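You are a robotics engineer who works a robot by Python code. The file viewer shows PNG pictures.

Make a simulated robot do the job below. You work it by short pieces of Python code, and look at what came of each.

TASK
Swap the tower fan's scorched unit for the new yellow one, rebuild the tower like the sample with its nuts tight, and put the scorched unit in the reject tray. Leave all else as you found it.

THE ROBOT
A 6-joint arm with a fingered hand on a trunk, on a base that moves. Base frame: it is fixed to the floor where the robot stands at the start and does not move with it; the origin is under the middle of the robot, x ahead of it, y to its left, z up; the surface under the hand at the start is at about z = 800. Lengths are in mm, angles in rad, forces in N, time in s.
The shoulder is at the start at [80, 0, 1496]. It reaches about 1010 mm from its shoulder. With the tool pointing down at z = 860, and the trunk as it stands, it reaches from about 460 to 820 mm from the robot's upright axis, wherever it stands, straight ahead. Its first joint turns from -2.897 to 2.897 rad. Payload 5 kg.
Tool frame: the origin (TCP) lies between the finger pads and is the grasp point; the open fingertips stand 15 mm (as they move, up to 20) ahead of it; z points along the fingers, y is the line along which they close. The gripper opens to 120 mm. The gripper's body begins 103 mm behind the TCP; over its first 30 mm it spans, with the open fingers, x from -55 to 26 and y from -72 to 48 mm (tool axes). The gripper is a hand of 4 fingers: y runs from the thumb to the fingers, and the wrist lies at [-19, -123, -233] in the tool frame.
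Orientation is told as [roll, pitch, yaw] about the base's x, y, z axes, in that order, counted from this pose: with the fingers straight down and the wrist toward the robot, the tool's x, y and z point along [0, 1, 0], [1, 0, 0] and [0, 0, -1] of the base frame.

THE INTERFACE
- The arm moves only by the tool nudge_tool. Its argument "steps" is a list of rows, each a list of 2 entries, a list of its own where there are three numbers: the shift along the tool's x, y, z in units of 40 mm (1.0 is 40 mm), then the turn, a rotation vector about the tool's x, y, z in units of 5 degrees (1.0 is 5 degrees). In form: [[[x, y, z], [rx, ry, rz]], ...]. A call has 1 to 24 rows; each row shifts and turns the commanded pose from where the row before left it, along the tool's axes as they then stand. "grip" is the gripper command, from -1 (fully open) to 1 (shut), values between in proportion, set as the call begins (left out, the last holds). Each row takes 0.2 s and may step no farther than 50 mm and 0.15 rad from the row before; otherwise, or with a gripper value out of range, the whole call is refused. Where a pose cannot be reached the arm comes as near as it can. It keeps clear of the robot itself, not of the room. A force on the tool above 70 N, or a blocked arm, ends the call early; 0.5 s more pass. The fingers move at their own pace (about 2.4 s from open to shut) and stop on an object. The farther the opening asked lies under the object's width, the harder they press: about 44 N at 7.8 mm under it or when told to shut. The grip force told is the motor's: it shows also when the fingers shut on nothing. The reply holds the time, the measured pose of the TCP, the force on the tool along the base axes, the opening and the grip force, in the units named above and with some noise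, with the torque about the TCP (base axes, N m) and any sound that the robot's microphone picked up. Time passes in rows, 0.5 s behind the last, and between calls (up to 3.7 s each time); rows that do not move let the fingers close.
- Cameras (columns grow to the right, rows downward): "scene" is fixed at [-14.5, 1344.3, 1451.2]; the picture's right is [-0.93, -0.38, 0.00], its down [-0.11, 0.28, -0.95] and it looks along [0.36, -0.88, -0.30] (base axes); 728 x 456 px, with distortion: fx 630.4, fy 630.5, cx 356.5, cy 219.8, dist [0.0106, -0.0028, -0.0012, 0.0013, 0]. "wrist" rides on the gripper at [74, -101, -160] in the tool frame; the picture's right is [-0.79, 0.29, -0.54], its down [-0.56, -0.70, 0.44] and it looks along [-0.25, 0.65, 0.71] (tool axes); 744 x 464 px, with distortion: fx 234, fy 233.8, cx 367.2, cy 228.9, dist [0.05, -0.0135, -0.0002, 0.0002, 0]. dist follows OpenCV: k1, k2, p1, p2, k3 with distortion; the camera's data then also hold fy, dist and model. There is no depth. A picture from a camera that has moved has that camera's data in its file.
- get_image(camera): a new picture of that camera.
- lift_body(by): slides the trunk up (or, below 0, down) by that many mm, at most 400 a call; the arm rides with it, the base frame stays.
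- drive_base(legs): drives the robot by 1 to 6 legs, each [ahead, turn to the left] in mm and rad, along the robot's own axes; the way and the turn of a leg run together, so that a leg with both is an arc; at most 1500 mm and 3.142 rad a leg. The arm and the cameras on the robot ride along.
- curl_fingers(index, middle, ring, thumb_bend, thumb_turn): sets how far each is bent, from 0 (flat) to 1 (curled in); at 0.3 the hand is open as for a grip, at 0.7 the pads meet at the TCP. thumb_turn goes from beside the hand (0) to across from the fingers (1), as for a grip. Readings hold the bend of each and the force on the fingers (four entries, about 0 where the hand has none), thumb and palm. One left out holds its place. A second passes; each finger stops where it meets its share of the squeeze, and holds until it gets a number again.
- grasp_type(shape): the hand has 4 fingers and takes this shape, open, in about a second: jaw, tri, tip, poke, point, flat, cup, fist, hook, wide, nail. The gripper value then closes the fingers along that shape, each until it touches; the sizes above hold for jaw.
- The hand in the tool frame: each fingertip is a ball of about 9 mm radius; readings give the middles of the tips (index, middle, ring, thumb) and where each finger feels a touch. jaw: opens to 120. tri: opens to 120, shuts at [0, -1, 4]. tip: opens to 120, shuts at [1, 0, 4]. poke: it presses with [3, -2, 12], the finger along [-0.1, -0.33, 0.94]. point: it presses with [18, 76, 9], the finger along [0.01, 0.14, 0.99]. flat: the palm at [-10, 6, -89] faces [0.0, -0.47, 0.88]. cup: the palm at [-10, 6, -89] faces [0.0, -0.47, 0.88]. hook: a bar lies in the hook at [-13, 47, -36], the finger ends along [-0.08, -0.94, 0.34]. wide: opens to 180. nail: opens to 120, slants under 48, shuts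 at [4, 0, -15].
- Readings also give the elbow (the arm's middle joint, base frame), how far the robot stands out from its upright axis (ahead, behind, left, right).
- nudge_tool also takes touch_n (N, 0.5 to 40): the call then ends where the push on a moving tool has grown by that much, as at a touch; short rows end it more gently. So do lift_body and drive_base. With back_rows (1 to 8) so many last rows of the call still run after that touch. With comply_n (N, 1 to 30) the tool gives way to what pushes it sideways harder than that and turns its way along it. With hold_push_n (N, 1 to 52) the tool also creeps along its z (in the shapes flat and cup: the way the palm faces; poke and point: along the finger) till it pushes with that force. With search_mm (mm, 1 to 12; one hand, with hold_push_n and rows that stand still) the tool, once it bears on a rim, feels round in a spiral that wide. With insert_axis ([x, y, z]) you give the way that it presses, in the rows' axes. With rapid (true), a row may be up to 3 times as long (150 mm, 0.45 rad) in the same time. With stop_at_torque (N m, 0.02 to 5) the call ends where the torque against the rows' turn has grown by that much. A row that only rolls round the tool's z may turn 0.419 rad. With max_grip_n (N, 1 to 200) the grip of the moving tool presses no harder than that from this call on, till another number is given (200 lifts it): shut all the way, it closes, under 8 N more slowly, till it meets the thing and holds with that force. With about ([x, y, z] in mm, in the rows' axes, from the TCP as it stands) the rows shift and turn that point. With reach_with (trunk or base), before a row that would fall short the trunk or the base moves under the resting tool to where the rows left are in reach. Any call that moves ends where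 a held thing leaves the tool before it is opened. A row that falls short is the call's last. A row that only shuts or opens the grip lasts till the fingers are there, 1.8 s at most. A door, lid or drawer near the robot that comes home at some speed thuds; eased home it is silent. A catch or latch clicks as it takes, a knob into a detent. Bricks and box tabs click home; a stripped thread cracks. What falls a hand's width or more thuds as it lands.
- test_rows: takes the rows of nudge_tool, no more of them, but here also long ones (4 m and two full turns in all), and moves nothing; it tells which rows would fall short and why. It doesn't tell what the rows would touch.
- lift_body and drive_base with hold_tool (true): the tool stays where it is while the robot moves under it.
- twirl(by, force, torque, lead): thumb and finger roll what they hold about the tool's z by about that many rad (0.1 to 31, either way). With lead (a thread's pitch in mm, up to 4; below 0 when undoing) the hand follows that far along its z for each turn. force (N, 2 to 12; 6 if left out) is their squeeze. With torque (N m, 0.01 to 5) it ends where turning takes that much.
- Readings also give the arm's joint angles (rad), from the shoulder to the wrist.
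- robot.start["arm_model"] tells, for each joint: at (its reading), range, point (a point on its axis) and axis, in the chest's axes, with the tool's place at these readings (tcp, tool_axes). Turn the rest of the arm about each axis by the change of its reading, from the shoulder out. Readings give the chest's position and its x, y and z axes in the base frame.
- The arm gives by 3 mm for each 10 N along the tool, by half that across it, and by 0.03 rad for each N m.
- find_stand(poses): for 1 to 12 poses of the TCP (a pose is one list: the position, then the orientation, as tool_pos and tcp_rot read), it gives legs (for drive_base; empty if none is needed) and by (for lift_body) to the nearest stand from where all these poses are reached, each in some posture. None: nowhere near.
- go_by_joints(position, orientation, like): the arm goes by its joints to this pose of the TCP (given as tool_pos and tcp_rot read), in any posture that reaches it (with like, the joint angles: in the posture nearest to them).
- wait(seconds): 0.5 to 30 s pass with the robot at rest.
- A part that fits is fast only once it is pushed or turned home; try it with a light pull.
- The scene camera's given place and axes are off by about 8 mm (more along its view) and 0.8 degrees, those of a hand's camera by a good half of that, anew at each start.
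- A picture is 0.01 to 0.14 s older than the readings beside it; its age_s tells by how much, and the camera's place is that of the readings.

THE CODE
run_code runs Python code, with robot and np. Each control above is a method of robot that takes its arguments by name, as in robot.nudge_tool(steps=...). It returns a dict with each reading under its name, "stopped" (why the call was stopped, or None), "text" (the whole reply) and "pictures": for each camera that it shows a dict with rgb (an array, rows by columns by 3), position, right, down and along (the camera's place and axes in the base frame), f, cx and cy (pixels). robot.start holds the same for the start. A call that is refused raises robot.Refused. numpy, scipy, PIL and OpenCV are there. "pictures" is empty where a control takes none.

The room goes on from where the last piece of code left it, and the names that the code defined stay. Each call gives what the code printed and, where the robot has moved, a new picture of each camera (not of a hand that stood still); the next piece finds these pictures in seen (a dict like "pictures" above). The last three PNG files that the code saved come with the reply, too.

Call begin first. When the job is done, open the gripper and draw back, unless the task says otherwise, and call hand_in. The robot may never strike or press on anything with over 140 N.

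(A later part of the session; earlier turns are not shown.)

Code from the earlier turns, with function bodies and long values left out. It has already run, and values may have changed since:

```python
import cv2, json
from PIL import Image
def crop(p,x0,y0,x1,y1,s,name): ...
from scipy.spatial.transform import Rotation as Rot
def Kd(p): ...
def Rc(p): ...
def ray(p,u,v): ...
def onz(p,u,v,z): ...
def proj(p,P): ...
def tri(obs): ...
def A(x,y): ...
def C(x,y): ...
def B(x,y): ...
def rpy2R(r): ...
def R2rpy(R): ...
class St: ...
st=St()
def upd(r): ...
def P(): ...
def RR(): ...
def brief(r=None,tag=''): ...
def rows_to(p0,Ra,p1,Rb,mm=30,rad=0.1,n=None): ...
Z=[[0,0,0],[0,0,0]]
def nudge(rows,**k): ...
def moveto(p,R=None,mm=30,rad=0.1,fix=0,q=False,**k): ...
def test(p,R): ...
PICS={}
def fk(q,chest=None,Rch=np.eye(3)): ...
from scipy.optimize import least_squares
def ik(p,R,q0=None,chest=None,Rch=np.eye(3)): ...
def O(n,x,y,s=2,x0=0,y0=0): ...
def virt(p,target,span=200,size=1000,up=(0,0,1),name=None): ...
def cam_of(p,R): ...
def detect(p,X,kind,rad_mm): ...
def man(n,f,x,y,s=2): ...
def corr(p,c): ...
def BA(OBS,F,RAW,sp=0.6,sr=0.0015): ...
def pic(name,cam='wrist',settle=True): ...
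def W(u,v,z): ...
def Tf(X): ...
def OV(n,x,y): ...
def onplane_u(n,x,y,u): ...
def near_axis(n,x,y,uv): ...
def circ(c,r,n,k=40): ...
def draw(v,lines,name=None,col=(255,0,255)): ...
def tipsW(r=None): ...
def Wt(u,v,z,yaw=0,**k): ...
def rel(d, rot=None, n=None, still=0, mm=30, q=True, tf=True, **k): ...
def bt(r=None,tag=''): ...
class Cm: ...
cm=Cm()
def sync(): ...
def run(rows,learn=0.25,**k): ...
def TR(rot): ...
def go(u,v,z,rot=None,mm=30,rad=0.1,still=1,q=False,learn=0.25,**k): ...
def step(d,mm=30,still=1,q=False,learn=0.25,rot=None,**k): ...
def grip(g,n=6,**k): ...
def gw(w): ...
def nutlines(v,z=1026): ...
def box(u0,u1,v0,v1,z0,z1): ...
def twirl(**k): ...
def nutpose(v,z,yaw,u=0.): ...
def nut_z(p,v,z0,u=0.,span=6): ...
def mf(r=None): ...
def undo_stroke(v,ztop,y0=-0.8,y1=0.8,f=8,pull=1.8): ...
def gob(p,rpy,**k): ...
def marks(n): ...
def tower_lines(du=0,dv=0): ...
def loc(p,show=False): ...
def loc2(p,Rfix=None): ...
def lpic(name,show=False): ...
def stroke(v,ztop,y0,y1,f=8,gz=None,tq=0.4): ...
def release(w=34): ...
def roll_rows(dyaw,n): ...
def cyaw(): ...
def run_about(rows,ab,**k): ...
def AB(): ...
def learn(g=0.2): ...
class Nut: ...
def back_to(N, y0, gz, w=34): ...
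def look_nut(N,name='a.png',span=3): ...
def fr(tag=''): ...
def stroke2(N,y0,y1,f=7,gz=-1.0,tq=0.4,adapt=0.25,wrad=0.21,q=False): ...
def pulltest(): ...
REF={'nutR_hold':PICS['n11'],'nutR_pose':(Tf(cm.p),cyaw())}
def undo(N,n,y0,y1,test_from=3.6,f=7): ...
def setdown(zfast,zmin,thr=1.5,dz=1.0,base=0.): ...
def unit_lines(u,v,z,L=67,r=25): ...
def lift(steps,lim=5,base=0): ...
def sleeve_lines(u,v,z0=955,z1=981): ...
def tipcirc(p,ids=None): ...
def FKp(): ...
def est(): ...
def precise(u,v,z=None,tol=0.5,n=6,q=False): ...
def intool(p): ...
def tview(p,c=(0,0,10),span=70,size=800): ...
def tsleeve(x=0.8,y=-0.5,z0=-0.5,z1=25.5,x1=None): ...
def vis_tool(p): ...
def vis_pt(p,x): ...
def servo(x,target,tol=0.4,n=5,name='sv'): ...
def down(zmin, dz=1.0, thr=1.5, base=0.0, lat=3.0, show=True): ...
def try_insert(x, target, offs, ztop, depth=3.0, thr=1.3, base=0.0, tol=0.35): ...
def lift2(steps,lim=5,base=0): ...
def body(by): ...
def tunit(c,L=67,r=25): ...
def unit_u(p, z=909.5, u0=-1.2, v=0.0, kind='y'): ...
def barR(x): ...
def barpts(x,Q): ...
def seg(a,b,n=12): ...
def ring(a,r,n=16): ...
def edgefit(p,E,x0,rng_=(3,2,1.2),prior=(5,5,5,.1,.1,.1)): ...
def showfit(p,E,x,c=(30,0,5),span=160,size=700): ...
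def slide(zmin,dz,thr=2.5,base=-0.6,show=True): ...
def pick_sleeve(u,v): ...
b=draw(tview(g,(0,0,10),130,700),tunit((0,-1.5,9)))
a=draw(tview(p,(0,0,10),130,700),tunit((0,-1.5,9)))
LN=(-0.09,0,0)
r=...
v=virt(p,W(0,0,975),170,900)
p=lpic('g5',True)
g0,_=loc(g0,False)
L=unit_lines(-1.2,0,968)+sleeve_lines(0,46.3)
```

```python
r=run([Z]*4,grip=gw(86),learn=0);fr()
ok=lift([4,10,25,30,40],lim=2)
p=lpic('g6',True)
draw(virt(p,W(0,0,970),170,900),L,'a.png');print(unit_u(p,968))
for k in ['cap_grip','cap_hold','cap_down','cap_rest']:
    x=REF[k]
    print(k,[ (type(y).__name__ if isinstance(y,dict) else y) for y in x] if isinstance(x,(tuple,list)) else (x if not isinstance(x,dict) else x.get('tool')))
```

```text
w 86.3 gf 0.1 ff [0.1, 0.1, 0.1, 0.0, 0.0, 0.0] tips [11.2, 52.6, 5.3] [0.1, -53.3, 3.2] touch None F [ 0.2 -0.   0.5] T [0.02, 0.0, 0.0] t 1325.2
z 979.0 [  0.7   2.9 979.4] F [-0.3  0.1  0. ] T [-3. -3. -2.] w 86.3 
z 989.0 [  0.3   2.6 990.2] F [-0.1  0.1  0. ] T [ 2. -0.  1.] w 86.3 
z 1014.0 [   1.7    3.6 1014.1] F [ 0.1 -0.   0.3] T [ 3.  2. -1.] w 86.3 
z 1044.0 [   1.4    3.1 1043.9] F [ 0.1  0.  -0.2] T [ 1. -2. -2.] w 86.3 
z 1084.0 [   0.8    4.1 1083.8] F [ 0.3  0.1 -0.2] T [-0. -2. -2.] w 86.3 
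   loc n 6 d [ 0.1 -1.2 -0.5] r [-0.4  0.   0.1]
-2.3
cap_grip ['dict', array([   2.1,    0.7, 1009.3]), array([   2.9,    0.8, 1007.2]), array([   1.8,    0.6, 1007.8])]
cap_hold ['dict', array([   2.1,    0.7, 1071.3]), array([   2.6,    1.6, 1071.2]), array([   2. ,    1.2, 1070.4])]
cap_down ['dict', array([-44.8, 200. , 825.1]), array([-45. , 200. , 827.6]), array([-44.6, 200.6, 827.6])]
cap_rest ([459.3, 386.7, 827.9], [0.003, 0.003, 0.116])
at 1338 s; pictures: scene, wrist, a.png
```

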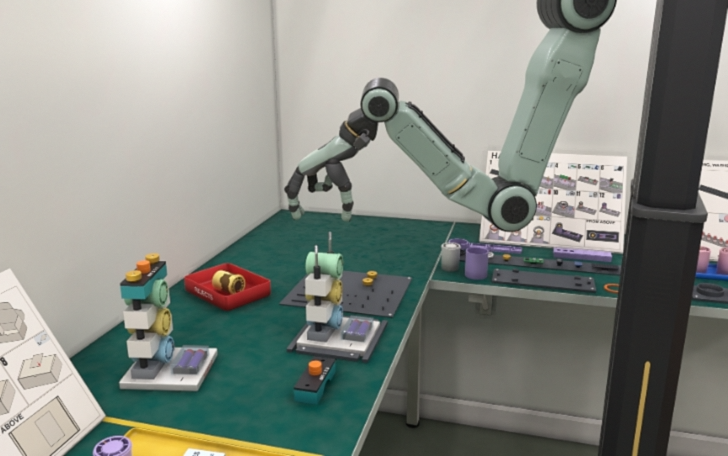

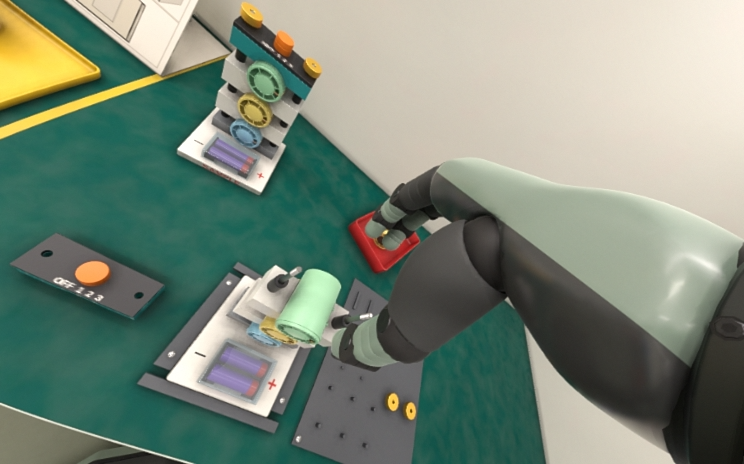

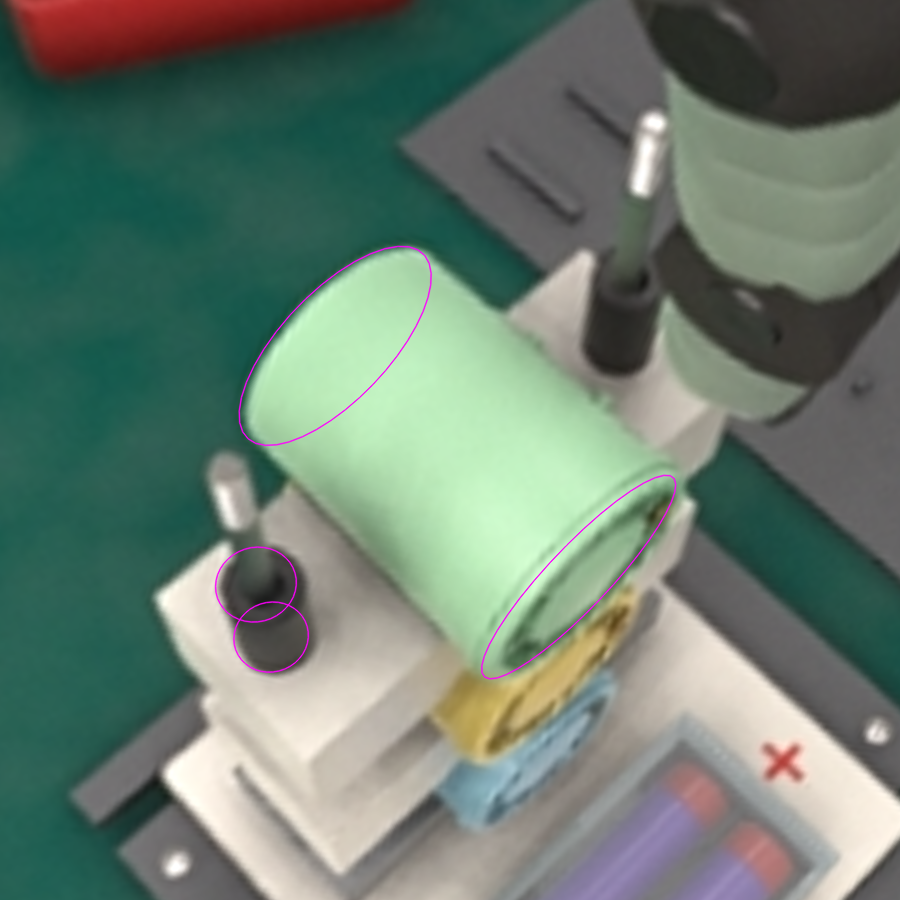

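```python
go(-45,200,1085,(0,0,0),mm=30,learn=0.1,grip=gw(64))
go(-45,200,880,(0,0,0),mm=25,learn=0.25)
precise(-45,200.2,tol=0.7)
r=go(*Tf(cm.p)[:2],850,(0,0,0),mm=5,touch_n=3,learn=0.1)
precise(-45,200.2,tol=0.6)
p=lpic('k1',True)
c0=REF['cap_down'][0];c0,_=loc(c0,False)
Lc=box(-45-2.1-21.3+1.5,-45-2.1+21.3+1.5,200-0.5-57.5,200-0.5+57.5,800.5,830)
Image.fromarray(np.hstack([draw(virt(p,W(-45,200,825),170,750),Lc),draw(virt(c0,W(-45,200,825),170,750),Lc)])).save('a.png')
```

```text
 uvz -46.6 200.5 1084.0 rot -0.002 0.000 -0.003 F -0.1 -0.9 0.0 T 0.07 0.00 0.00 w 63.2 gf 0.0 
  cmd mismatch [-2.7  2.8 -2.2]
 uvz -47.7 202.8 877.8 rot -0.003 0.002 -0.003 F -0.3 -0.4 0.6 T -0.00 -0.03 0.02 w 63.2 gf 0.1 
precise 2 [-44.6 200.5 878.9] cmd [-44.5 199.  879.5]
 uvz -45.1 201.1 849.9 rot -0.002 0.002 -0.003 F -0.8 1.6 0.3 T 0.04 -0.03 -0.03 w 63.2 gf 0.0 
precise 0 [-44.6 200.3 849.7] cmd [-44.5 199.2 850. ]
   loc n 1 d [-0.2  0.3 -0.4] r [ 0.1  0.1 -0. ]
at 1346 s; pictures: scene, wrist, a.png
```

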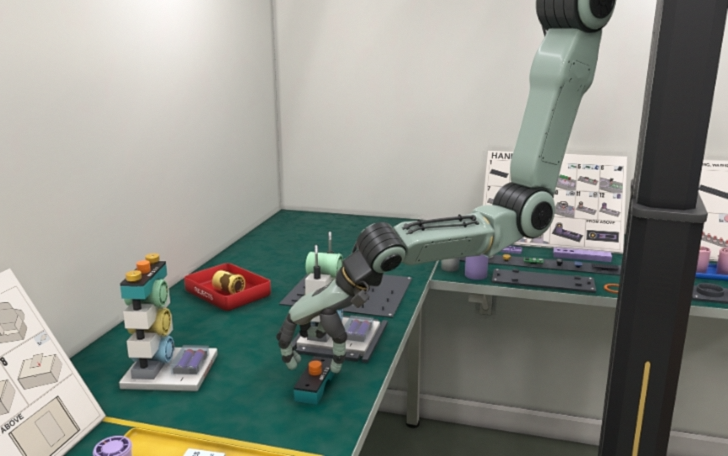

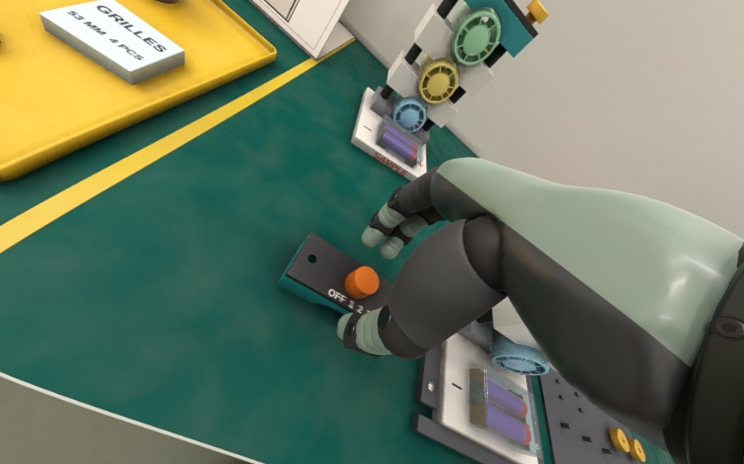

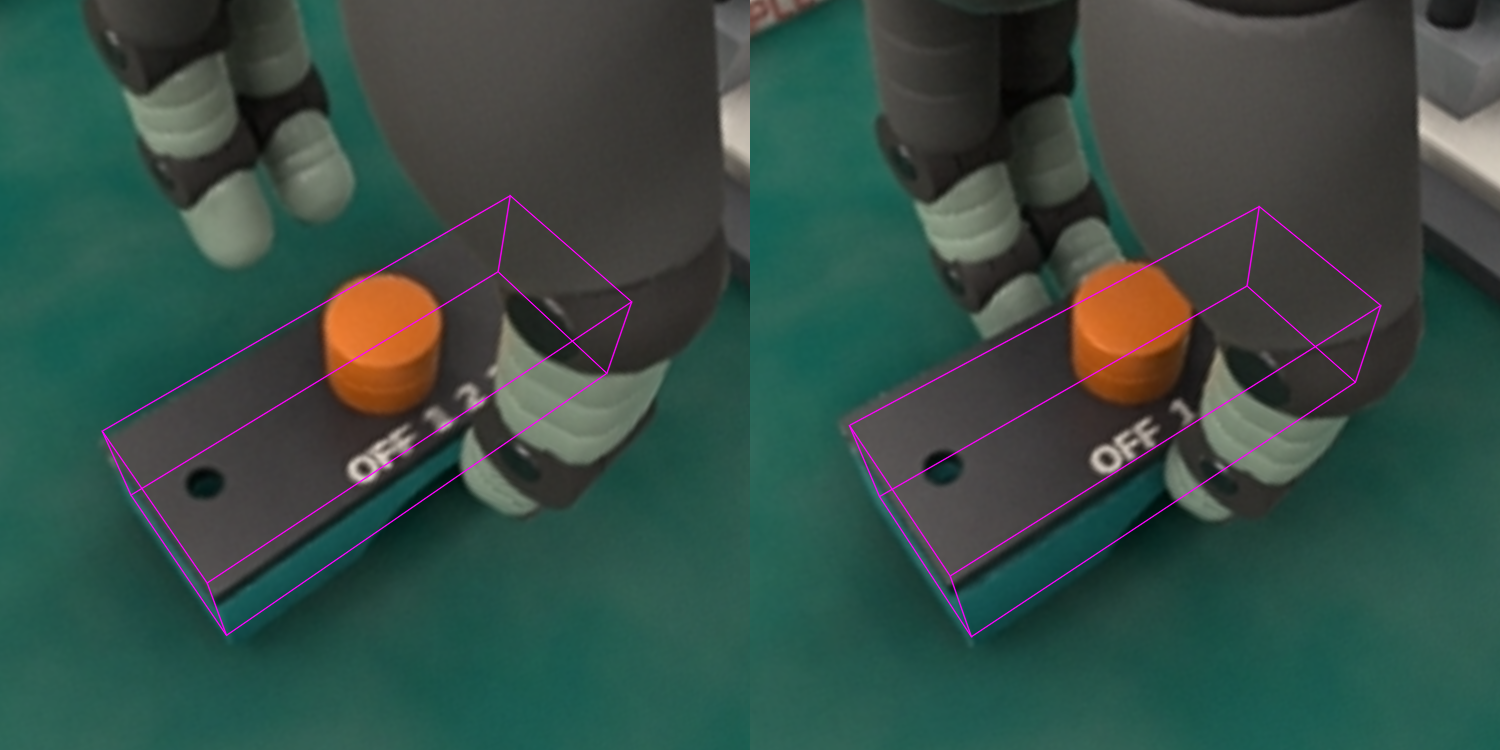

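```python
r=go(*Tf(cm.p)[:2],828.2,(0,0,0),mm=4,touch_n=3,learn=0.1)
if not r['stopped']:
    precise(-45,200.0,827.8,tol=0.5)
    r=run([Z]*5,grip=1,max_grip_n=7,learn=0);fr()
    r=run([Z]*3,grip=1,max_grip_n=14,learn=0);fr()
    lift([3,5,12],lim=4);fr()
p=lpic('k2')
ch=REF['cap_hold'][0]
A=tview(p,(15,0,10),150,750);B=tview(ch,(15,0,10),150,750)
def tcap(x=0,y=0,z=-2.3): 
    return [np.array([[x+a,y+b,zz] for a,b in[(57.5,21.3),(57.5,-21.3),(-57.5,-21.3),(-57.5,21.3),(57.5,21.3)]]) for zz in(z,z+29.3)]+[circ((x+46,y,z),4,(0,0,1))]
Image.fromarray(np.hstack([draw(A,tcap(-0.5,-1.5)),draw(B,tcap(-0.5,-1.5))])).save('a.png')
```

```text
uvz -43.8 200.9 827.5 rot -0.002 0.002 -0.003 F -0.2 0.5 0.0 T -0.02 0.00 -0.02 w 63.2 gf 0.0 
precise 2 [-45.  200.4 828.2] cmd [-45.5 199.2 827.5]
 w 38.5 gf 6.9 ff [3.2, 3.3, 0.1, 0.0, 6.3, 0.0] tips [11.3, 26.6, 5.5] [-0.1, -31.4, 3.8] touch [[10.3, 19.0, 4.0], [-11.0, 20.9, 4.6], None, [1.0, -24.0, 4.1]] F [0.2 0.  0. ] T [-0.02, 0.03, 0.01] t 1350.6
 w 37.6 gf 14.3 ff [7.0, 7.1, 0.0, 0.0, 13.9, 0.0] tips [11.3, 26.6, 5.5] [-0.1, -31.4, 3.8] touch [[10.6, 19.8, 3.1], [-12.6, 20.5, 3.3], None, [0.0, -23.6, 4.5]] F [ 0.3 -0.4  0.1] T [0.01, 0.0, 0.01] t 1351.4
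z 830.5 [-44.1 200.2 831.4] F [ 0.1 -0.2 -0.6] T [-2.  0.  1.] w 37.0 
z 835.5 [-45.  199.2 835.9] F [-0.3 -0.1 -0.6] T [ 4.  2. -4.] w 37.0 
z 847.5 [-44.5 199.7 847.5] F [-0.2  0.2 -1. ] T [-1.  0.  1.] w 37.0 
 w 37.0 gf 13.5 ff [6.8, 6.9, 0.0, 0.0, 13.7, 0.0] tips [11.3, 26.6, 5.5] [-0.1, -31.4, 3.8] touch [[10.6, 20.0, 4.5], [-11.6, 20.3, 3.6], None, [-0.5, -23.4, 3.9]] F [-0.2  0.2 -1. ] T [-0.01, 0.0, 0.01] t 1355.3
at 1356 s; pictures: scene, wrist, a.png
```

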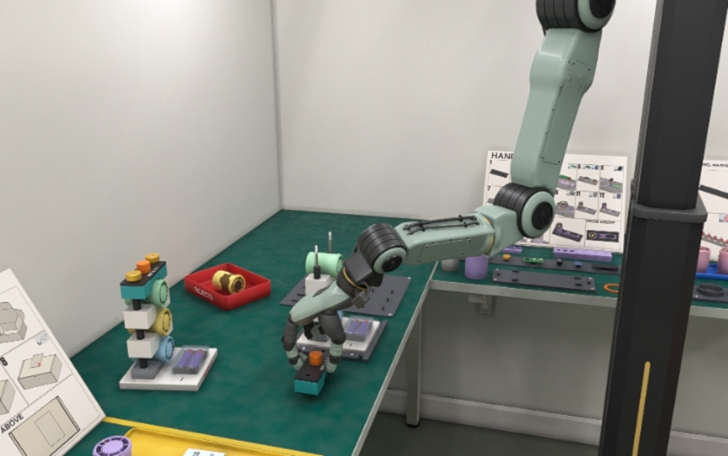

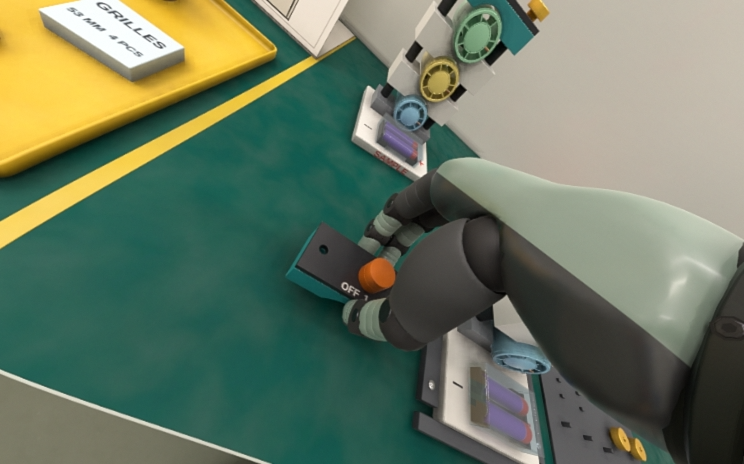

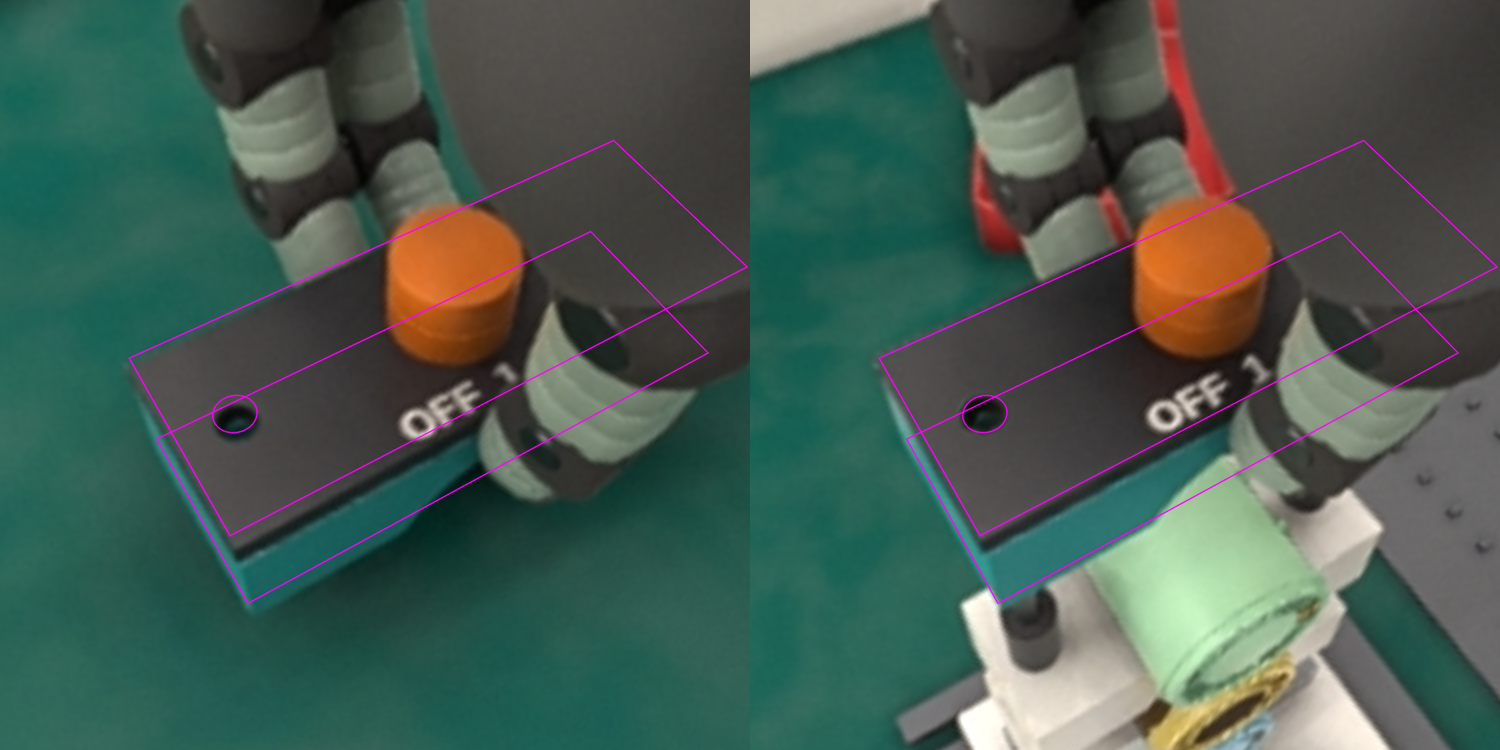

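```python
def ring3(c,r,t0=0,t1=2*np.pi,n=16):
    t=np.linspace(t0,t1,n);return np.c_[c[0]+r*np.cos(t),c[1]+r*np.sin(t),c[2]+0*t]
Ec=[seg((22,21.3,0),(55,21.3,0)),seg((57.5,-18,0),(57.5,18,0)),seg((18,-21.3,2.8),(55,-21.3,2.8)),seg((28,-21.3,29.3),(55,-21.3,29.3)),ring3((46,0,0),3.8),ring3((0,0,0),11.5,-2.2,0.3,12),ring3((0,0,-18),11.5,0.8,3.0,10)]
x1,n1,e1=edgefit(p,Ec,[-0.5,-2.5,-2,0,0,0],rng_=(2,1.5,1.0));x0_,n0,e0=edgefit(ch,Ec,[-0.5,-1.5,-2,0,0,0],rng_=(2,1.5,1.0))
np.set_printoptions(precision=3,suppress=True)
print(x1,n1,e1);print(x0_,n0,e0)
for x in(x1,x0_): print(barpts(x,[[46,0,29.3],[-46,0,29.3]]))
np.set_printoptions(precision=1,suppress=True)
Image.fromarray(np.hstack([showfit(p,Ec,x1,(20,0,5),120,750),showfit(ch,Ec,x0_,(20,0,5),120,750)])).save('a.png')
```

```text
[ 1.093 -3.767 -3.855  0.034  0.049 -0.029] 80 0.394546137178635
[ 1.682 -3.75  -6.707 -0.022  0.06  -0.057] 79 0.40729034702496525
[[ 48.436  -6.09   23.122]
 [-43.415  -3.467  27.665]]
[[ 49.291  -5.838  19.816]
 [-42.393  -0.496  25.251]]
at 1356 s; pictures: a.png
```

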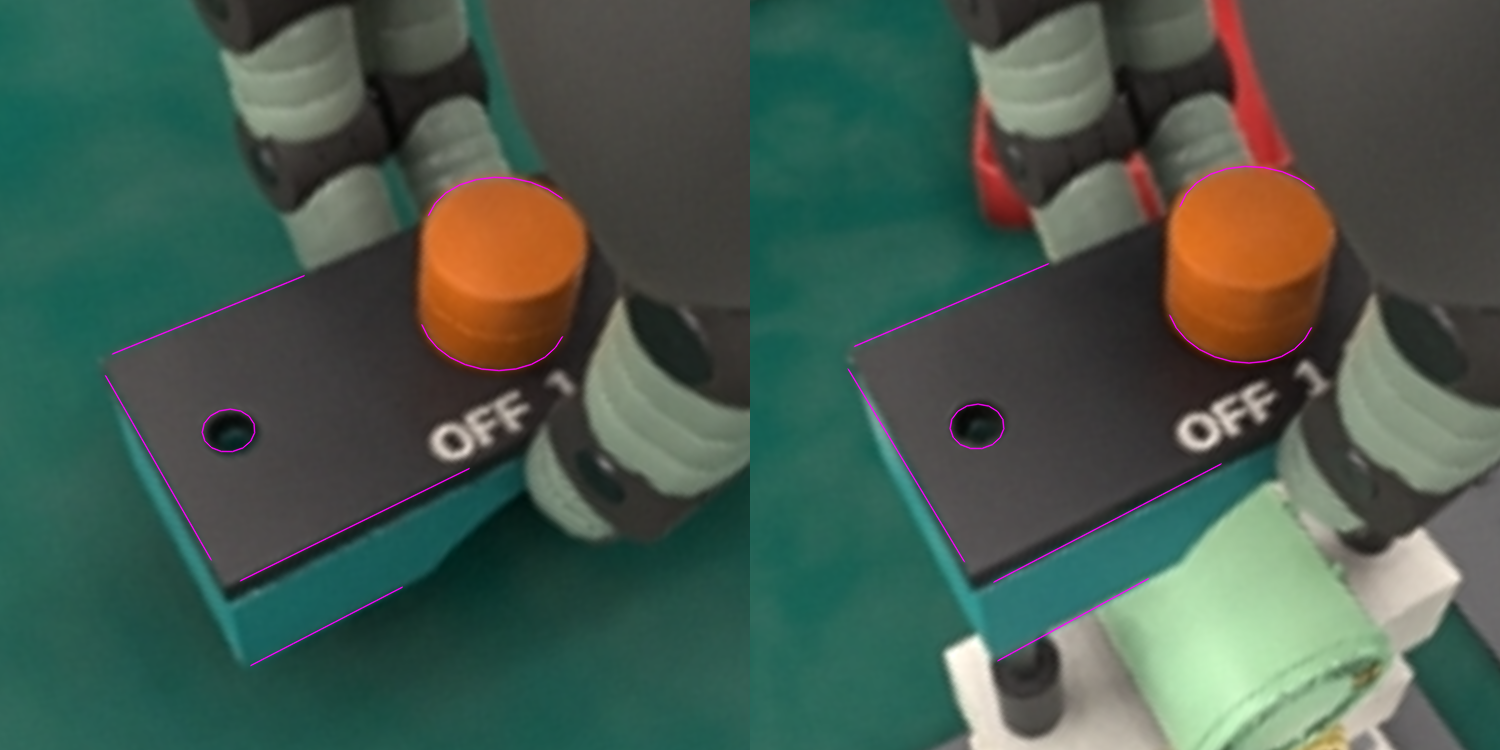

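```python
cg,_=loc(REF['cap_grip'][0],False);chl,_=loc(ch,False)
for q_ in(cg,chl):
    print(q_['tool'],vis_pt(q_,(0,0,0)),vis_pt(q_,(45.5,-1.5,27)),vis_pt(q_,(-46.5,-1.5,27)))
go(-45,200,1075,(0,0,0),mm=22,learn=0.1)
go(2.6,1,1075,(0,0,0),mm=20,learn=0.25)
go(2.6,1,1064,(0,0,0),mm=4,learn=0.25,touch_n=3);fr()
p=lpic('k3',True)
print(p['tool'],vis_pt(p,(0,0,0)),vis_pt(p,(45.5,-2.3,27.5)),vis_pt(p,(-46.5,-2.3,27.5)))
Image.fromarray(np.hstack([tview(p,(25,0,15),130,750)['rgb'],tview(ch,(25,0,15),130,750)['rgb']])).save('a.png')
```

```text
([529.3, 194.2, 1007.2], [-0.005, -0.001, 0.11]) [   2.3    0.3 1008.1] [  1.   45.7 981. ] [  0.7 -46.3 981.3]
([528.9, 195.0, 1071.2], [-0.005, -0.001, 0.11]) [   1.8    0.9 1070.3] [   0.4   46.3 1043.1] [   0.1  -45.7 1043.5]
 uvz -44.5 198.4 1074.4 rot -0.002 0.000 -0.003 F -0.1 0.8 -0.6 T -0.01 0.00 -0.04 w 36.2 gf 14.1 
 uvz 0.9 0.4 1074.6 rot -0.002 0.002 -0.003 F -1.1 -0.4 -0.4 T -0.01 0.01 0.00 w 36.7 gf 13.9 
 uvz 2.8 1.8 1063.7 rot -0.002 0.002 -0.003 F -0.6 -0.2 -0.7 T 0.00 0.01 0.02 w 36.1 gf 13.6 
 w 36.1 gf 13.6 ff [6.9, 6.9, 0.0, 0.0, 13.4, 0.0] tips [10.7, 25.8, 4.8] [0.9, -30.1, 4.5] touch [[11.0, 19.6, 4.2], [-11.5, 19.9, 4.0], None, [0.7, -23.8, 4.6]] F [-0.6 -0.2 -0.7] T [0.0, 0.01, 0.02] t 1362.2
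   loc n 6 d [ 0.6  0.5 -0.3] r [ 0.2 -0.2  1.9]
([529.0, 195.1, 1063.8], [-0.002, 0.002, 0.11]) [   3.3    0.7 1064.8] [   1.1   46.1 1037.2] [   0.8  -45.9 1037.4]
at 1363 s; pictures: scene, wrist, a.png
```

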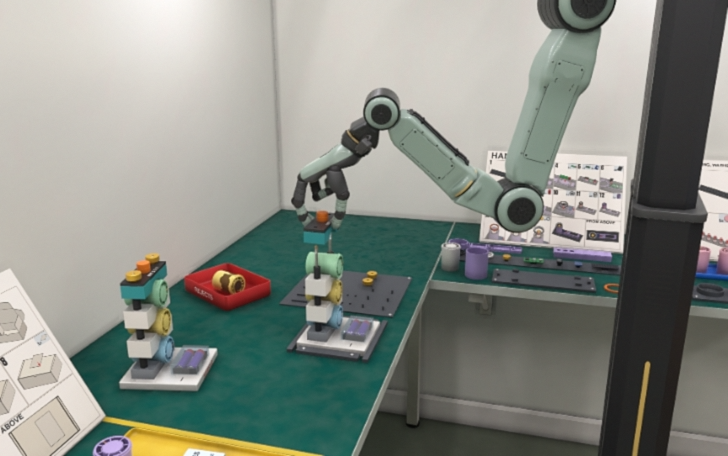

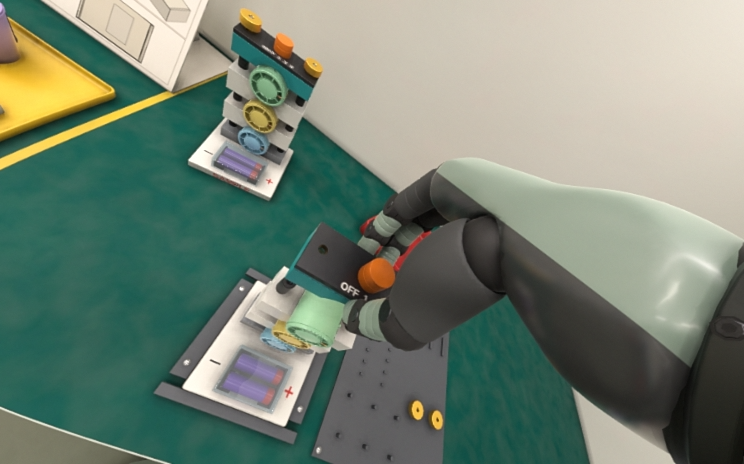

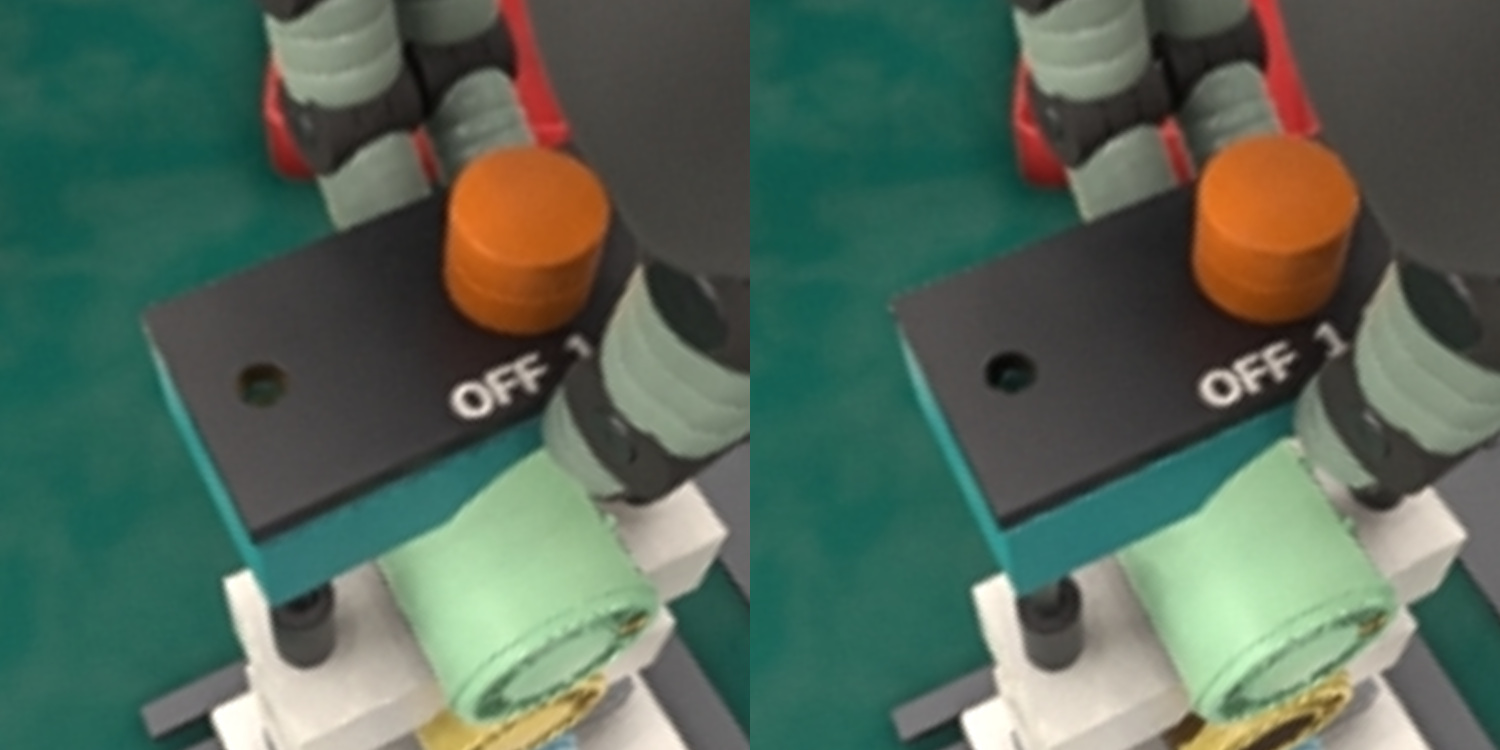

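```python
def backproj_z(v,uv,z):
    d=np.array(v['along'])+(uv[0]-v['cx'])/v['f']*np.array(v['right'])+(uv[1]-v['cy'])/v['f']*np.array(v['down'])
    o=np.array(v['position']);return o+d*(z-o[2])/d[2]
Bv=tview(ch,(25,0,15),130,750)
feat=[((143,305),-2.3,30),((255,520),-2.3,34),((260,372),-2.3,40),((470,388),-2.3,36),((520,362),-2.3,32),((520,300),-2.3,40),((527,150),-20.3,36),((266,590),27,16),((380,478),-2.3,30)]
FP=np.array([backproj_z(Bv,u_,z_) for u_,z_,_ in feat]);print(FP)
def gradim(v):
    g=cv2.GaussianBlur(v['rgb'].astype(np.float32),(0,0),3);return np.sqrt(sum(cv2.Sobel(g[...,c],cv2.CV_32F,1,0)**2+cv2.Sobel(g[...,c],cv2.CV_32F,0,1)**2 for c in range(3)))
def capdiff(p,show=True):
    Av=tview(p,(25,0,15),130,750);ga,gb=np.sqrt(gradim(Av)+5),np.sqrt(gradim(Bv)+5);M=[]
    for (u_,v_),z_,h in feat[:7]:
        T=gb[v_-h:v_+h+1,u_-h:u_+h+1];S=ga[v_-h-25:v_+h+26,u_-h-25:u_+h+26]
        c=cv2.matchTemplate(S,T,cv2.TM_CCOEFF_NORMED);j,i=np.unravel_index(c.argmax(),c.shape);M.append((i-25,j-25,c.max()))
    M=np.array(M);
    if show: print(M.T)
    U=np.array([f[0] for f in feat[:7]])+M[:,:2]
    c0=np.array([0,-1.5,4.])
    def tr(x,Q): return (np.atleast_2d(Q)-c0)@Rot.from_rotvec(x[3:]).as_matrix().T+c0+x[:3]
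    s=least_squares(lambda x:np.r_[((proj(Av,tr(x,FP[:7]))-U)/1.2).ravel(),x/[2,1.5,2,.03,.02,.02]],np.zeros(6),loss='soft_l1',x_scale=[1,1,1,.01,.01,.01])
    H=tr(s.x,[[45.5,-1.5,27],[-46.5,-1.5,27]])
    if show: print(np.round(s.x,3).tolist(),np.round(s.fun,1));print(H)
    return H
H=capdiff(PICS['k2']);H=capdiff(p)
```

```text
[[ 57.6  18.9  -2.3]
 [ 56.7 -24.6  -2.3]
 [ 45.8  -1.5  -2.3]
 [ 17.9 -18.7  -2.3]
 [  8.5 -18.   -2.3]
 [  2.4  -7.5  -2.3]
 [ -5.    6.6 -20.3]
 [ 56.7 -23.   27. ]
 [ 37.4 -26.5  -2.3]]
[[ 3.   4.   3.   3.   2.   2.   6. ]
 [ 9.  11.  10.  10.  10.   9.  13. ]
 [ 1.   1.   1.   1.   0.9  0.9  0.9]]
[0.036, -0.951, 1.376, -0.014, 0.003, -0.002] [ 0.1 -0.4  0.1 -0.   0.3 -0.2 -0.2  0.5  0.3  0.4  0.2  0.8 -2.1 -1.6  0.  -0.6  0.7 -0.5  0.2 -0.1]
[[ 45.6  -2.2  28.2]
 [-46.4  -2.   28.5]]
[[ 1.   3.   1.   2.   1.   1.   2. ]
 [12.  13.  12.  12.  12.  12.  12. ]
 [ 1.   0.9  1.   1.   1.   1.   0.9]]
[0.539, -1.372, 1.205, -0.003, 0.006, -0.005] [-0.  -0.3 -0.3  0.1  0.6  0.1 -0.2  0.1  0.4 -0.   0.1 -0.3 -0.5  0.2  0.3 -0.9  0.6 -0.1  0.3 -0.2]
[[ 46.2  -3.   27.9]
 [-45.8  -2.6  28.5]]
at 1363 s; pictures: none, as the robot has not moved
```

```python
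CM_=(0.2,-2.8,28.2)
r=run([Z]*3,learn=0);print('base',mf())
ok=try_insert(CM_,(0.5,0.1),[np.array([0,0.])],1028.0,depth=4,thr=1.5,base=-0.8)
print(ok);fr()
p=lpic('k4');capdiff(p)
Image.fromarray(np.hstack([tview(p,(25,0,15),130,750)['rgb'],tview(ch,(25,0,15),130,750)['rgb']])).save('a.png')
```

```text
base [-0.3 -0.2 -0.8]
try [0. 0.] at [  -0.8   -0.5 1023.6] F [ 0.1 -0.5 -0.2] 
True
 w 35.4 gf 14.0 ff [6.7, 6.4, 0.0, 0.0, 13.3, 0.0] tips [10.7, 25.8, 4.8] [1.0, -30.9, 4.1] touch [[11.6, 19.0, 3.6], [-10.1, 19.9, 4.4], None, [1.3, -24.0, 4.2]] F [-0.1  0.2 -0.6] T [0.0, 0.0, 0.02] t 1374.5
[[-2.   1.  -1.   0.  -1.  -1.  -1. ]
 [ 6.  10.   8.  11.  11.  11.  12. ]
 [ 0.9  0.7  0.9  1.   0.9  1.   1. ]]
[0.783, -0.74, 1.48, -0.016, 0.022, -0.006] [ 0.1  0.5 -0.4 -0.1  0.4  0.5 -0.5 -0.3 -0.1 -0.  -0.4 -0.3  1.6 -0.2  0.4 -0.5  0.7 -0.5  1.1 -0.3]
[[ 46.8  -2.2  27.5]
 [-45.2  -1.6  29.5]]
at 1375 s; pictures: scene, wrist, a.png
```

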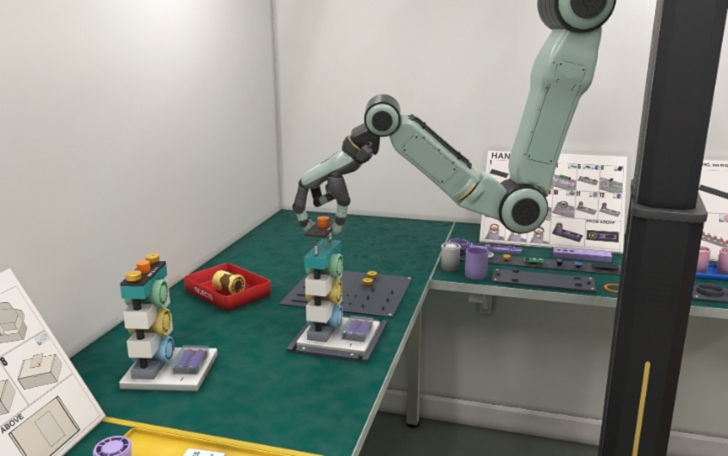

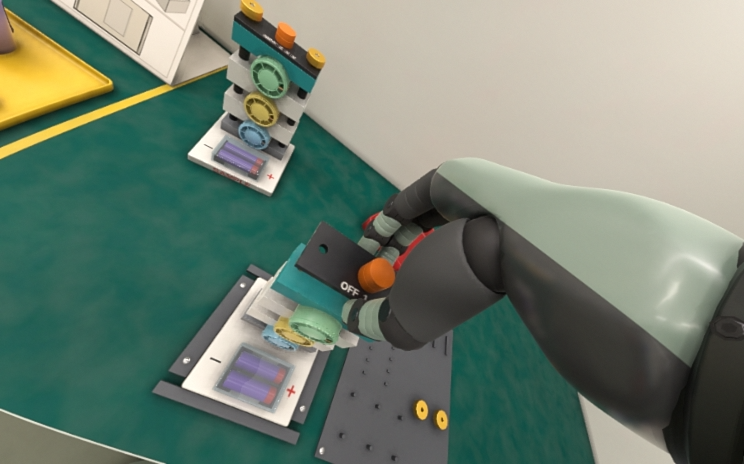

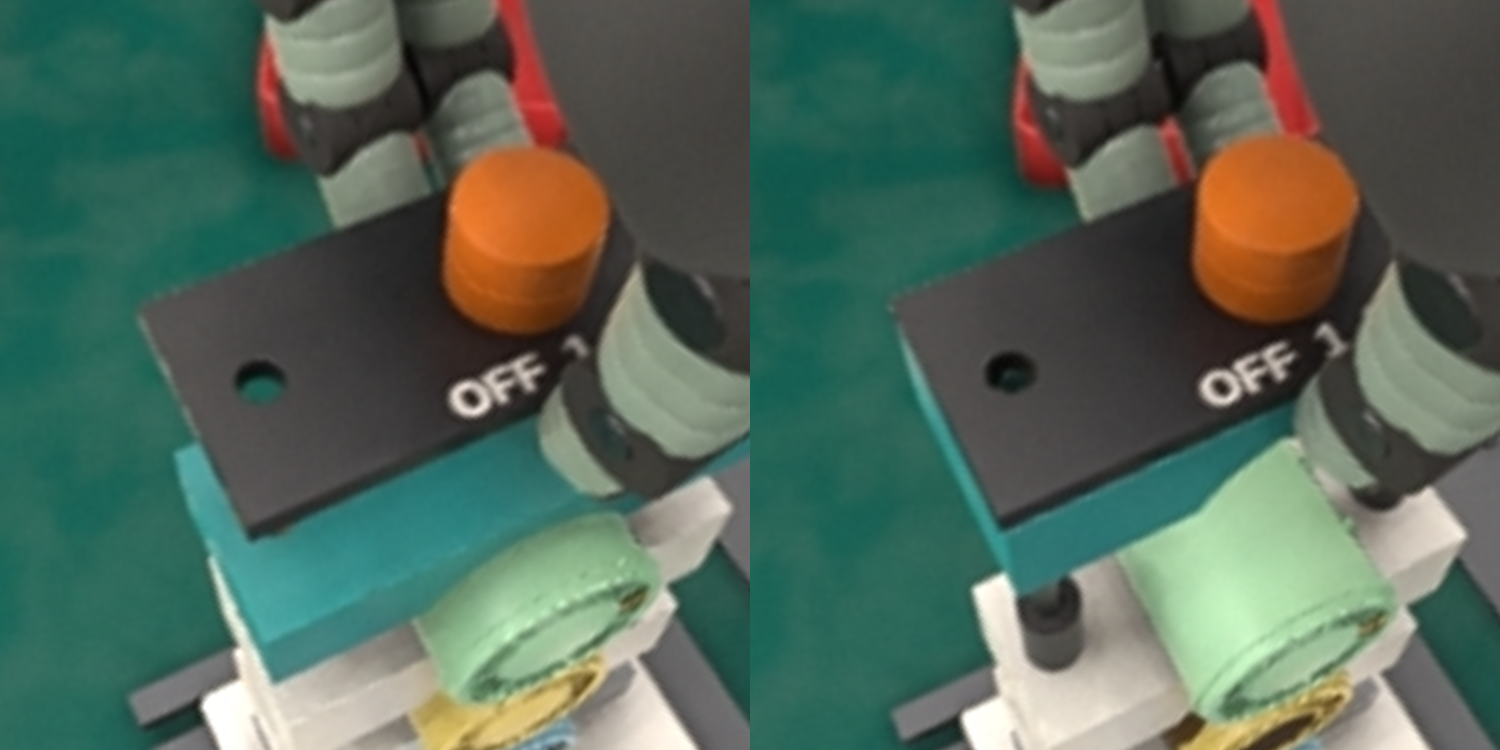

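```python
print(st.r['text'])
L=box(-21.3,21.3,-57.3,57.8,981,1005)+unit_lines(-1.2,0,968)+sleeve_lines(0,46.3)
A=draw(virt(p,W(0,0,990),150,750),L);B=draw(virt(cg,W(0,0,990),150,750),L)
Image.fromarray(np.hstack([A,B])).save('a.png')
s=robot.get_image(camera='scene')['pictures']['scene'];s0=robot.start['pictures']['scene']
crop=lambda s:cv2.resize(s['rgb'][195:345,275:375],None,fx=6,fy=6,interpolation=cv2.INTER_CUBIC)
Image.fromarray(np.hstack([crop(s),crop(s0)])).save('b.png')
```

```text
time_s: 1375.0
tool_pos: [528.0, 192.6, 1051.2]
tcp_rot: [-0.002, 0.002, 0.11]
ft_force: [-0.4, 0.3, 0.1]
mean force: [-0.07, 0.13, -0.45]
wrist_torque: [0.01, 0.0, 0.01]
width: 35.4
finger_force: 13.7
shape: tri
bend: [0.58, 0.58, 1.0, 0.57, 1.0]
finger forces: [6.7, 6.4, 0.1, 0.0, 13.2, 0.0]
fingertips: [[10.7, 25.8, 4.8], [-9.7, 26.2, 4.8], [-33.1, -5.0, -78.4], [1.0, -30.9, 4.1]]
touch: [[11.0, 19.6, 3.9], [-9.5, 18.9, 3.2], -, [0.7, -24.5, 4.4]]
joint angles: [-0.456, 0.106, 0.0, 2.168, -0.206, -1.656, 0.26]
elbow: [152.6, 35.7, 1092.5]
trunk travel left (down, up): [-775.0, 65.0]
robot x, y, heading: [-1.6, -0.8, -0.001]
stands out: [603.0, 296.0, 338.0, 338.0]
chest position: [-0.1, 0.0, 1495.1]
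chest axes: [[1.0, 0.0, -0.0001], [0.0, 1.0, -0.0001], [0.0001, 0.0001, 1.0]]
at 1375 s; pictures: a.png, b.png
```

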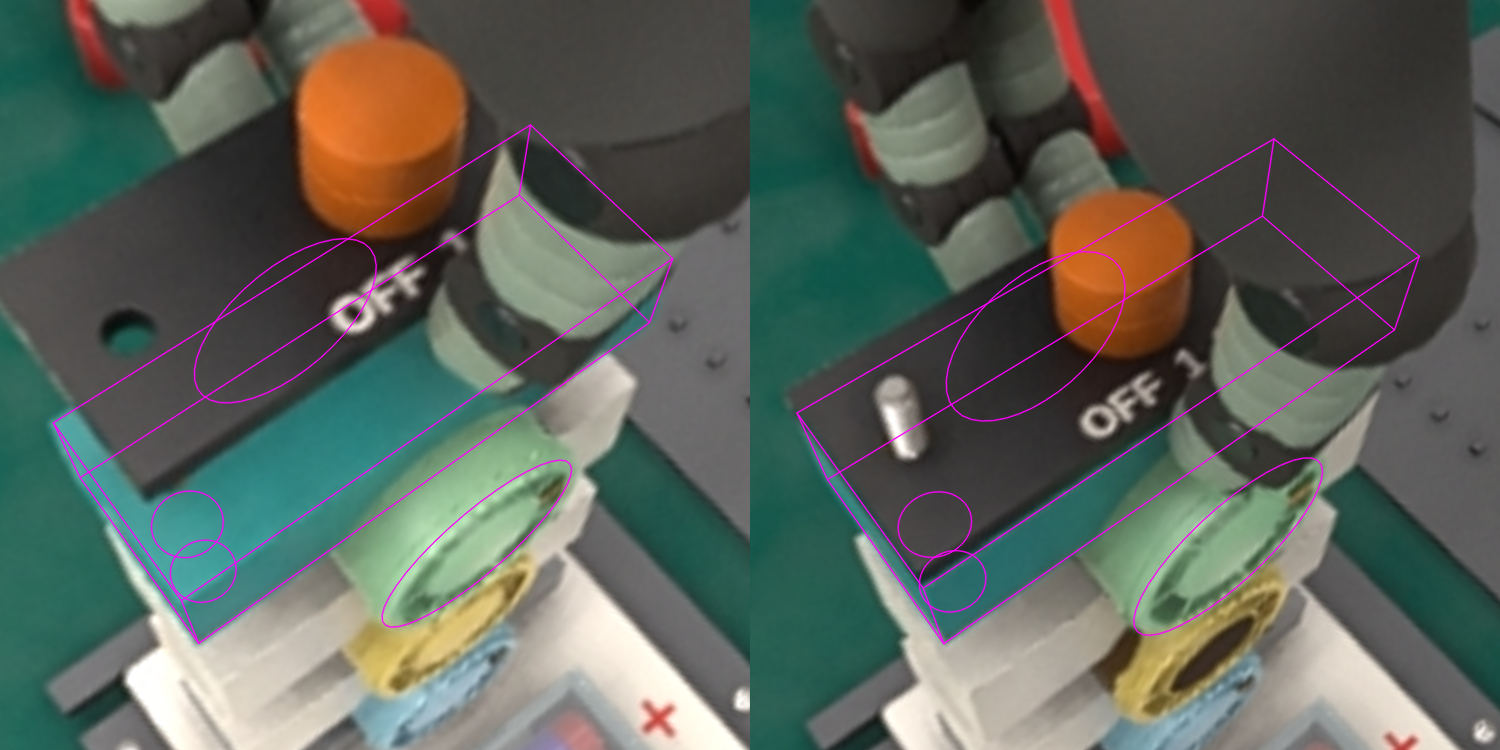

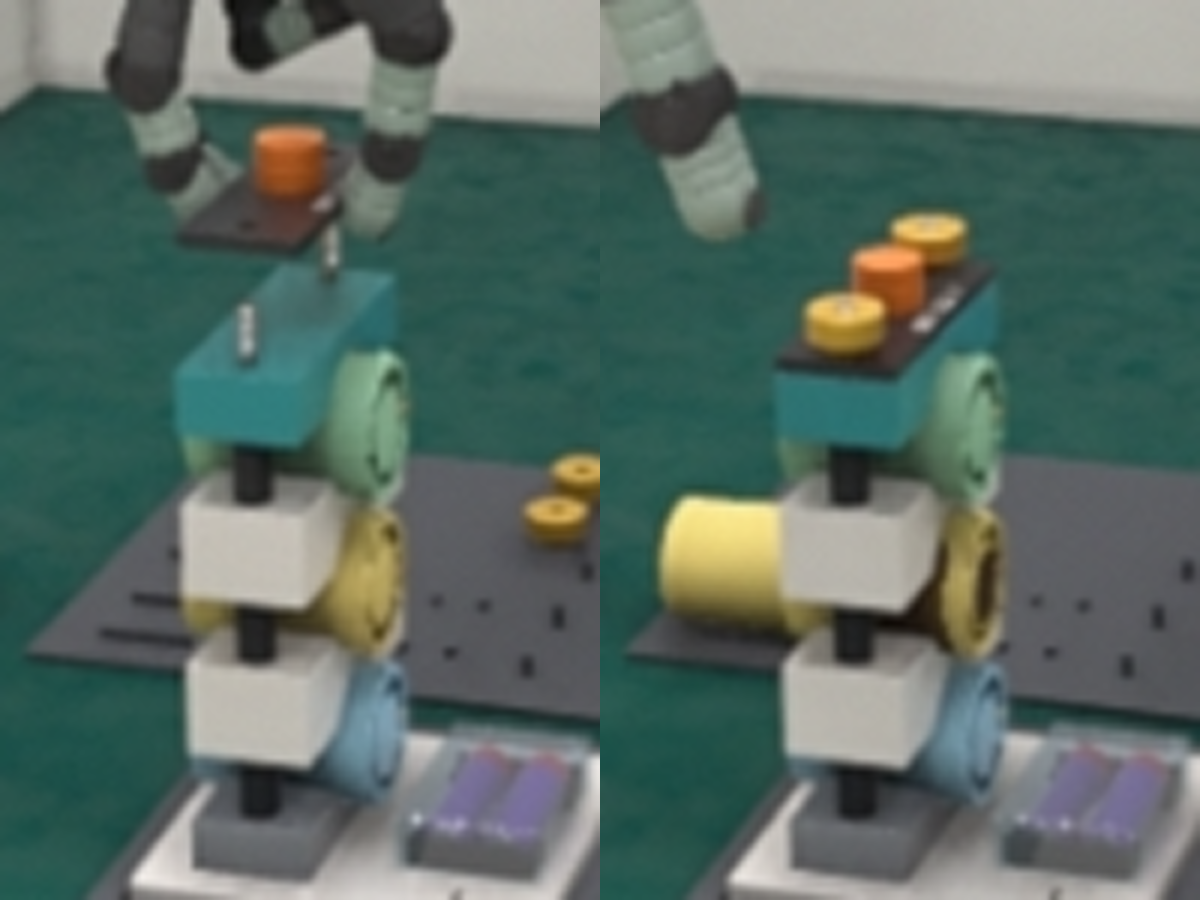

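```python
PM=(0.7,-1.9,4.7)
go(*Tf(cm.p)[:2],Tf(cm.p)[2]-14,None,mm=3,learn=0,touch_n=2)
p=servo(PM,(0.2,0.2),tol=0.4);fr()
H=capdiff(p)
v=virt(p,W(0,46.3,1030),70,750)
Image.fromarray(np.hstack([draw(v,[circ(W(0,46.3,z),3,(0,0,1)) for z in(1005,1028)]),tview(p,(25,0,15),130,750)['rgb']])).save('a.png')
```

```text
uvz 2.7 -0.0 1036.8 rot -0.002 0.002 -0.003 F -0.3 -0.3 -0.8 T -0.01 -0.02 -0.02 w 35.4 gf 13.8 
  servo [   0.7   -0.4 1031.7] err [-0.5  0.6] est [   2.8   -0.3 1036.5]
  servo [  -0.5    0.5 1032.6] err [ 0.7 -0.3] est [   1.7   -0.1 1037.6]
  servo [   0.5    0.6 1032.6] err [-0.3 -0.4] est [   2.6    0.7 1036.9]
  servo [   0.2   -0.3 1032.1] err [0.  0.5] est [   1.5   -0.5 1036.6]
  servo [   0.5    1.2 1032.1] err [-0.3 -1. ] est [   2.7    0.6 1036.5]
 w 35.4 gf 14.0 ff [6.6, 6.4, 0.0, 0.1, 13.3, 0.0] tips [10.7, 25.8, 4.8] [1.0, -30.9, 4.1] touch [[10.4, 19.9, 4.1], [-10.0, 19.9, 4.1], None, [1.2, -23.3, 4.1]] F [-0.4 -0.6  0.9] T [-0.03, -0.02, -0.03] t 1381.6
[[-2.  11.  -1.   0.  -1.  -1.   0. ]
 [ 6.   5.   8.  11.  11.  11.  12. ]
 [ 0.9  0.7  0.8  1.   0.9  1.   0.9]]
[0.771, -0.449, 2.259, -0.003, 0.043, -0.014] [ 0.2  0.3 -6.9  1.9  1.1 -0.4  0.2 -1.3  0.1 -0.6 -0.8  0.   0.5  0.4  0.4 -0.3  1.1 -0.1  2.1 -0.7]
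[[ 47.2  -2.5  27.3]
 [-44.7  -1.2  31.2]]
at 1382 s; pictures: scene, wrist, a.png
```

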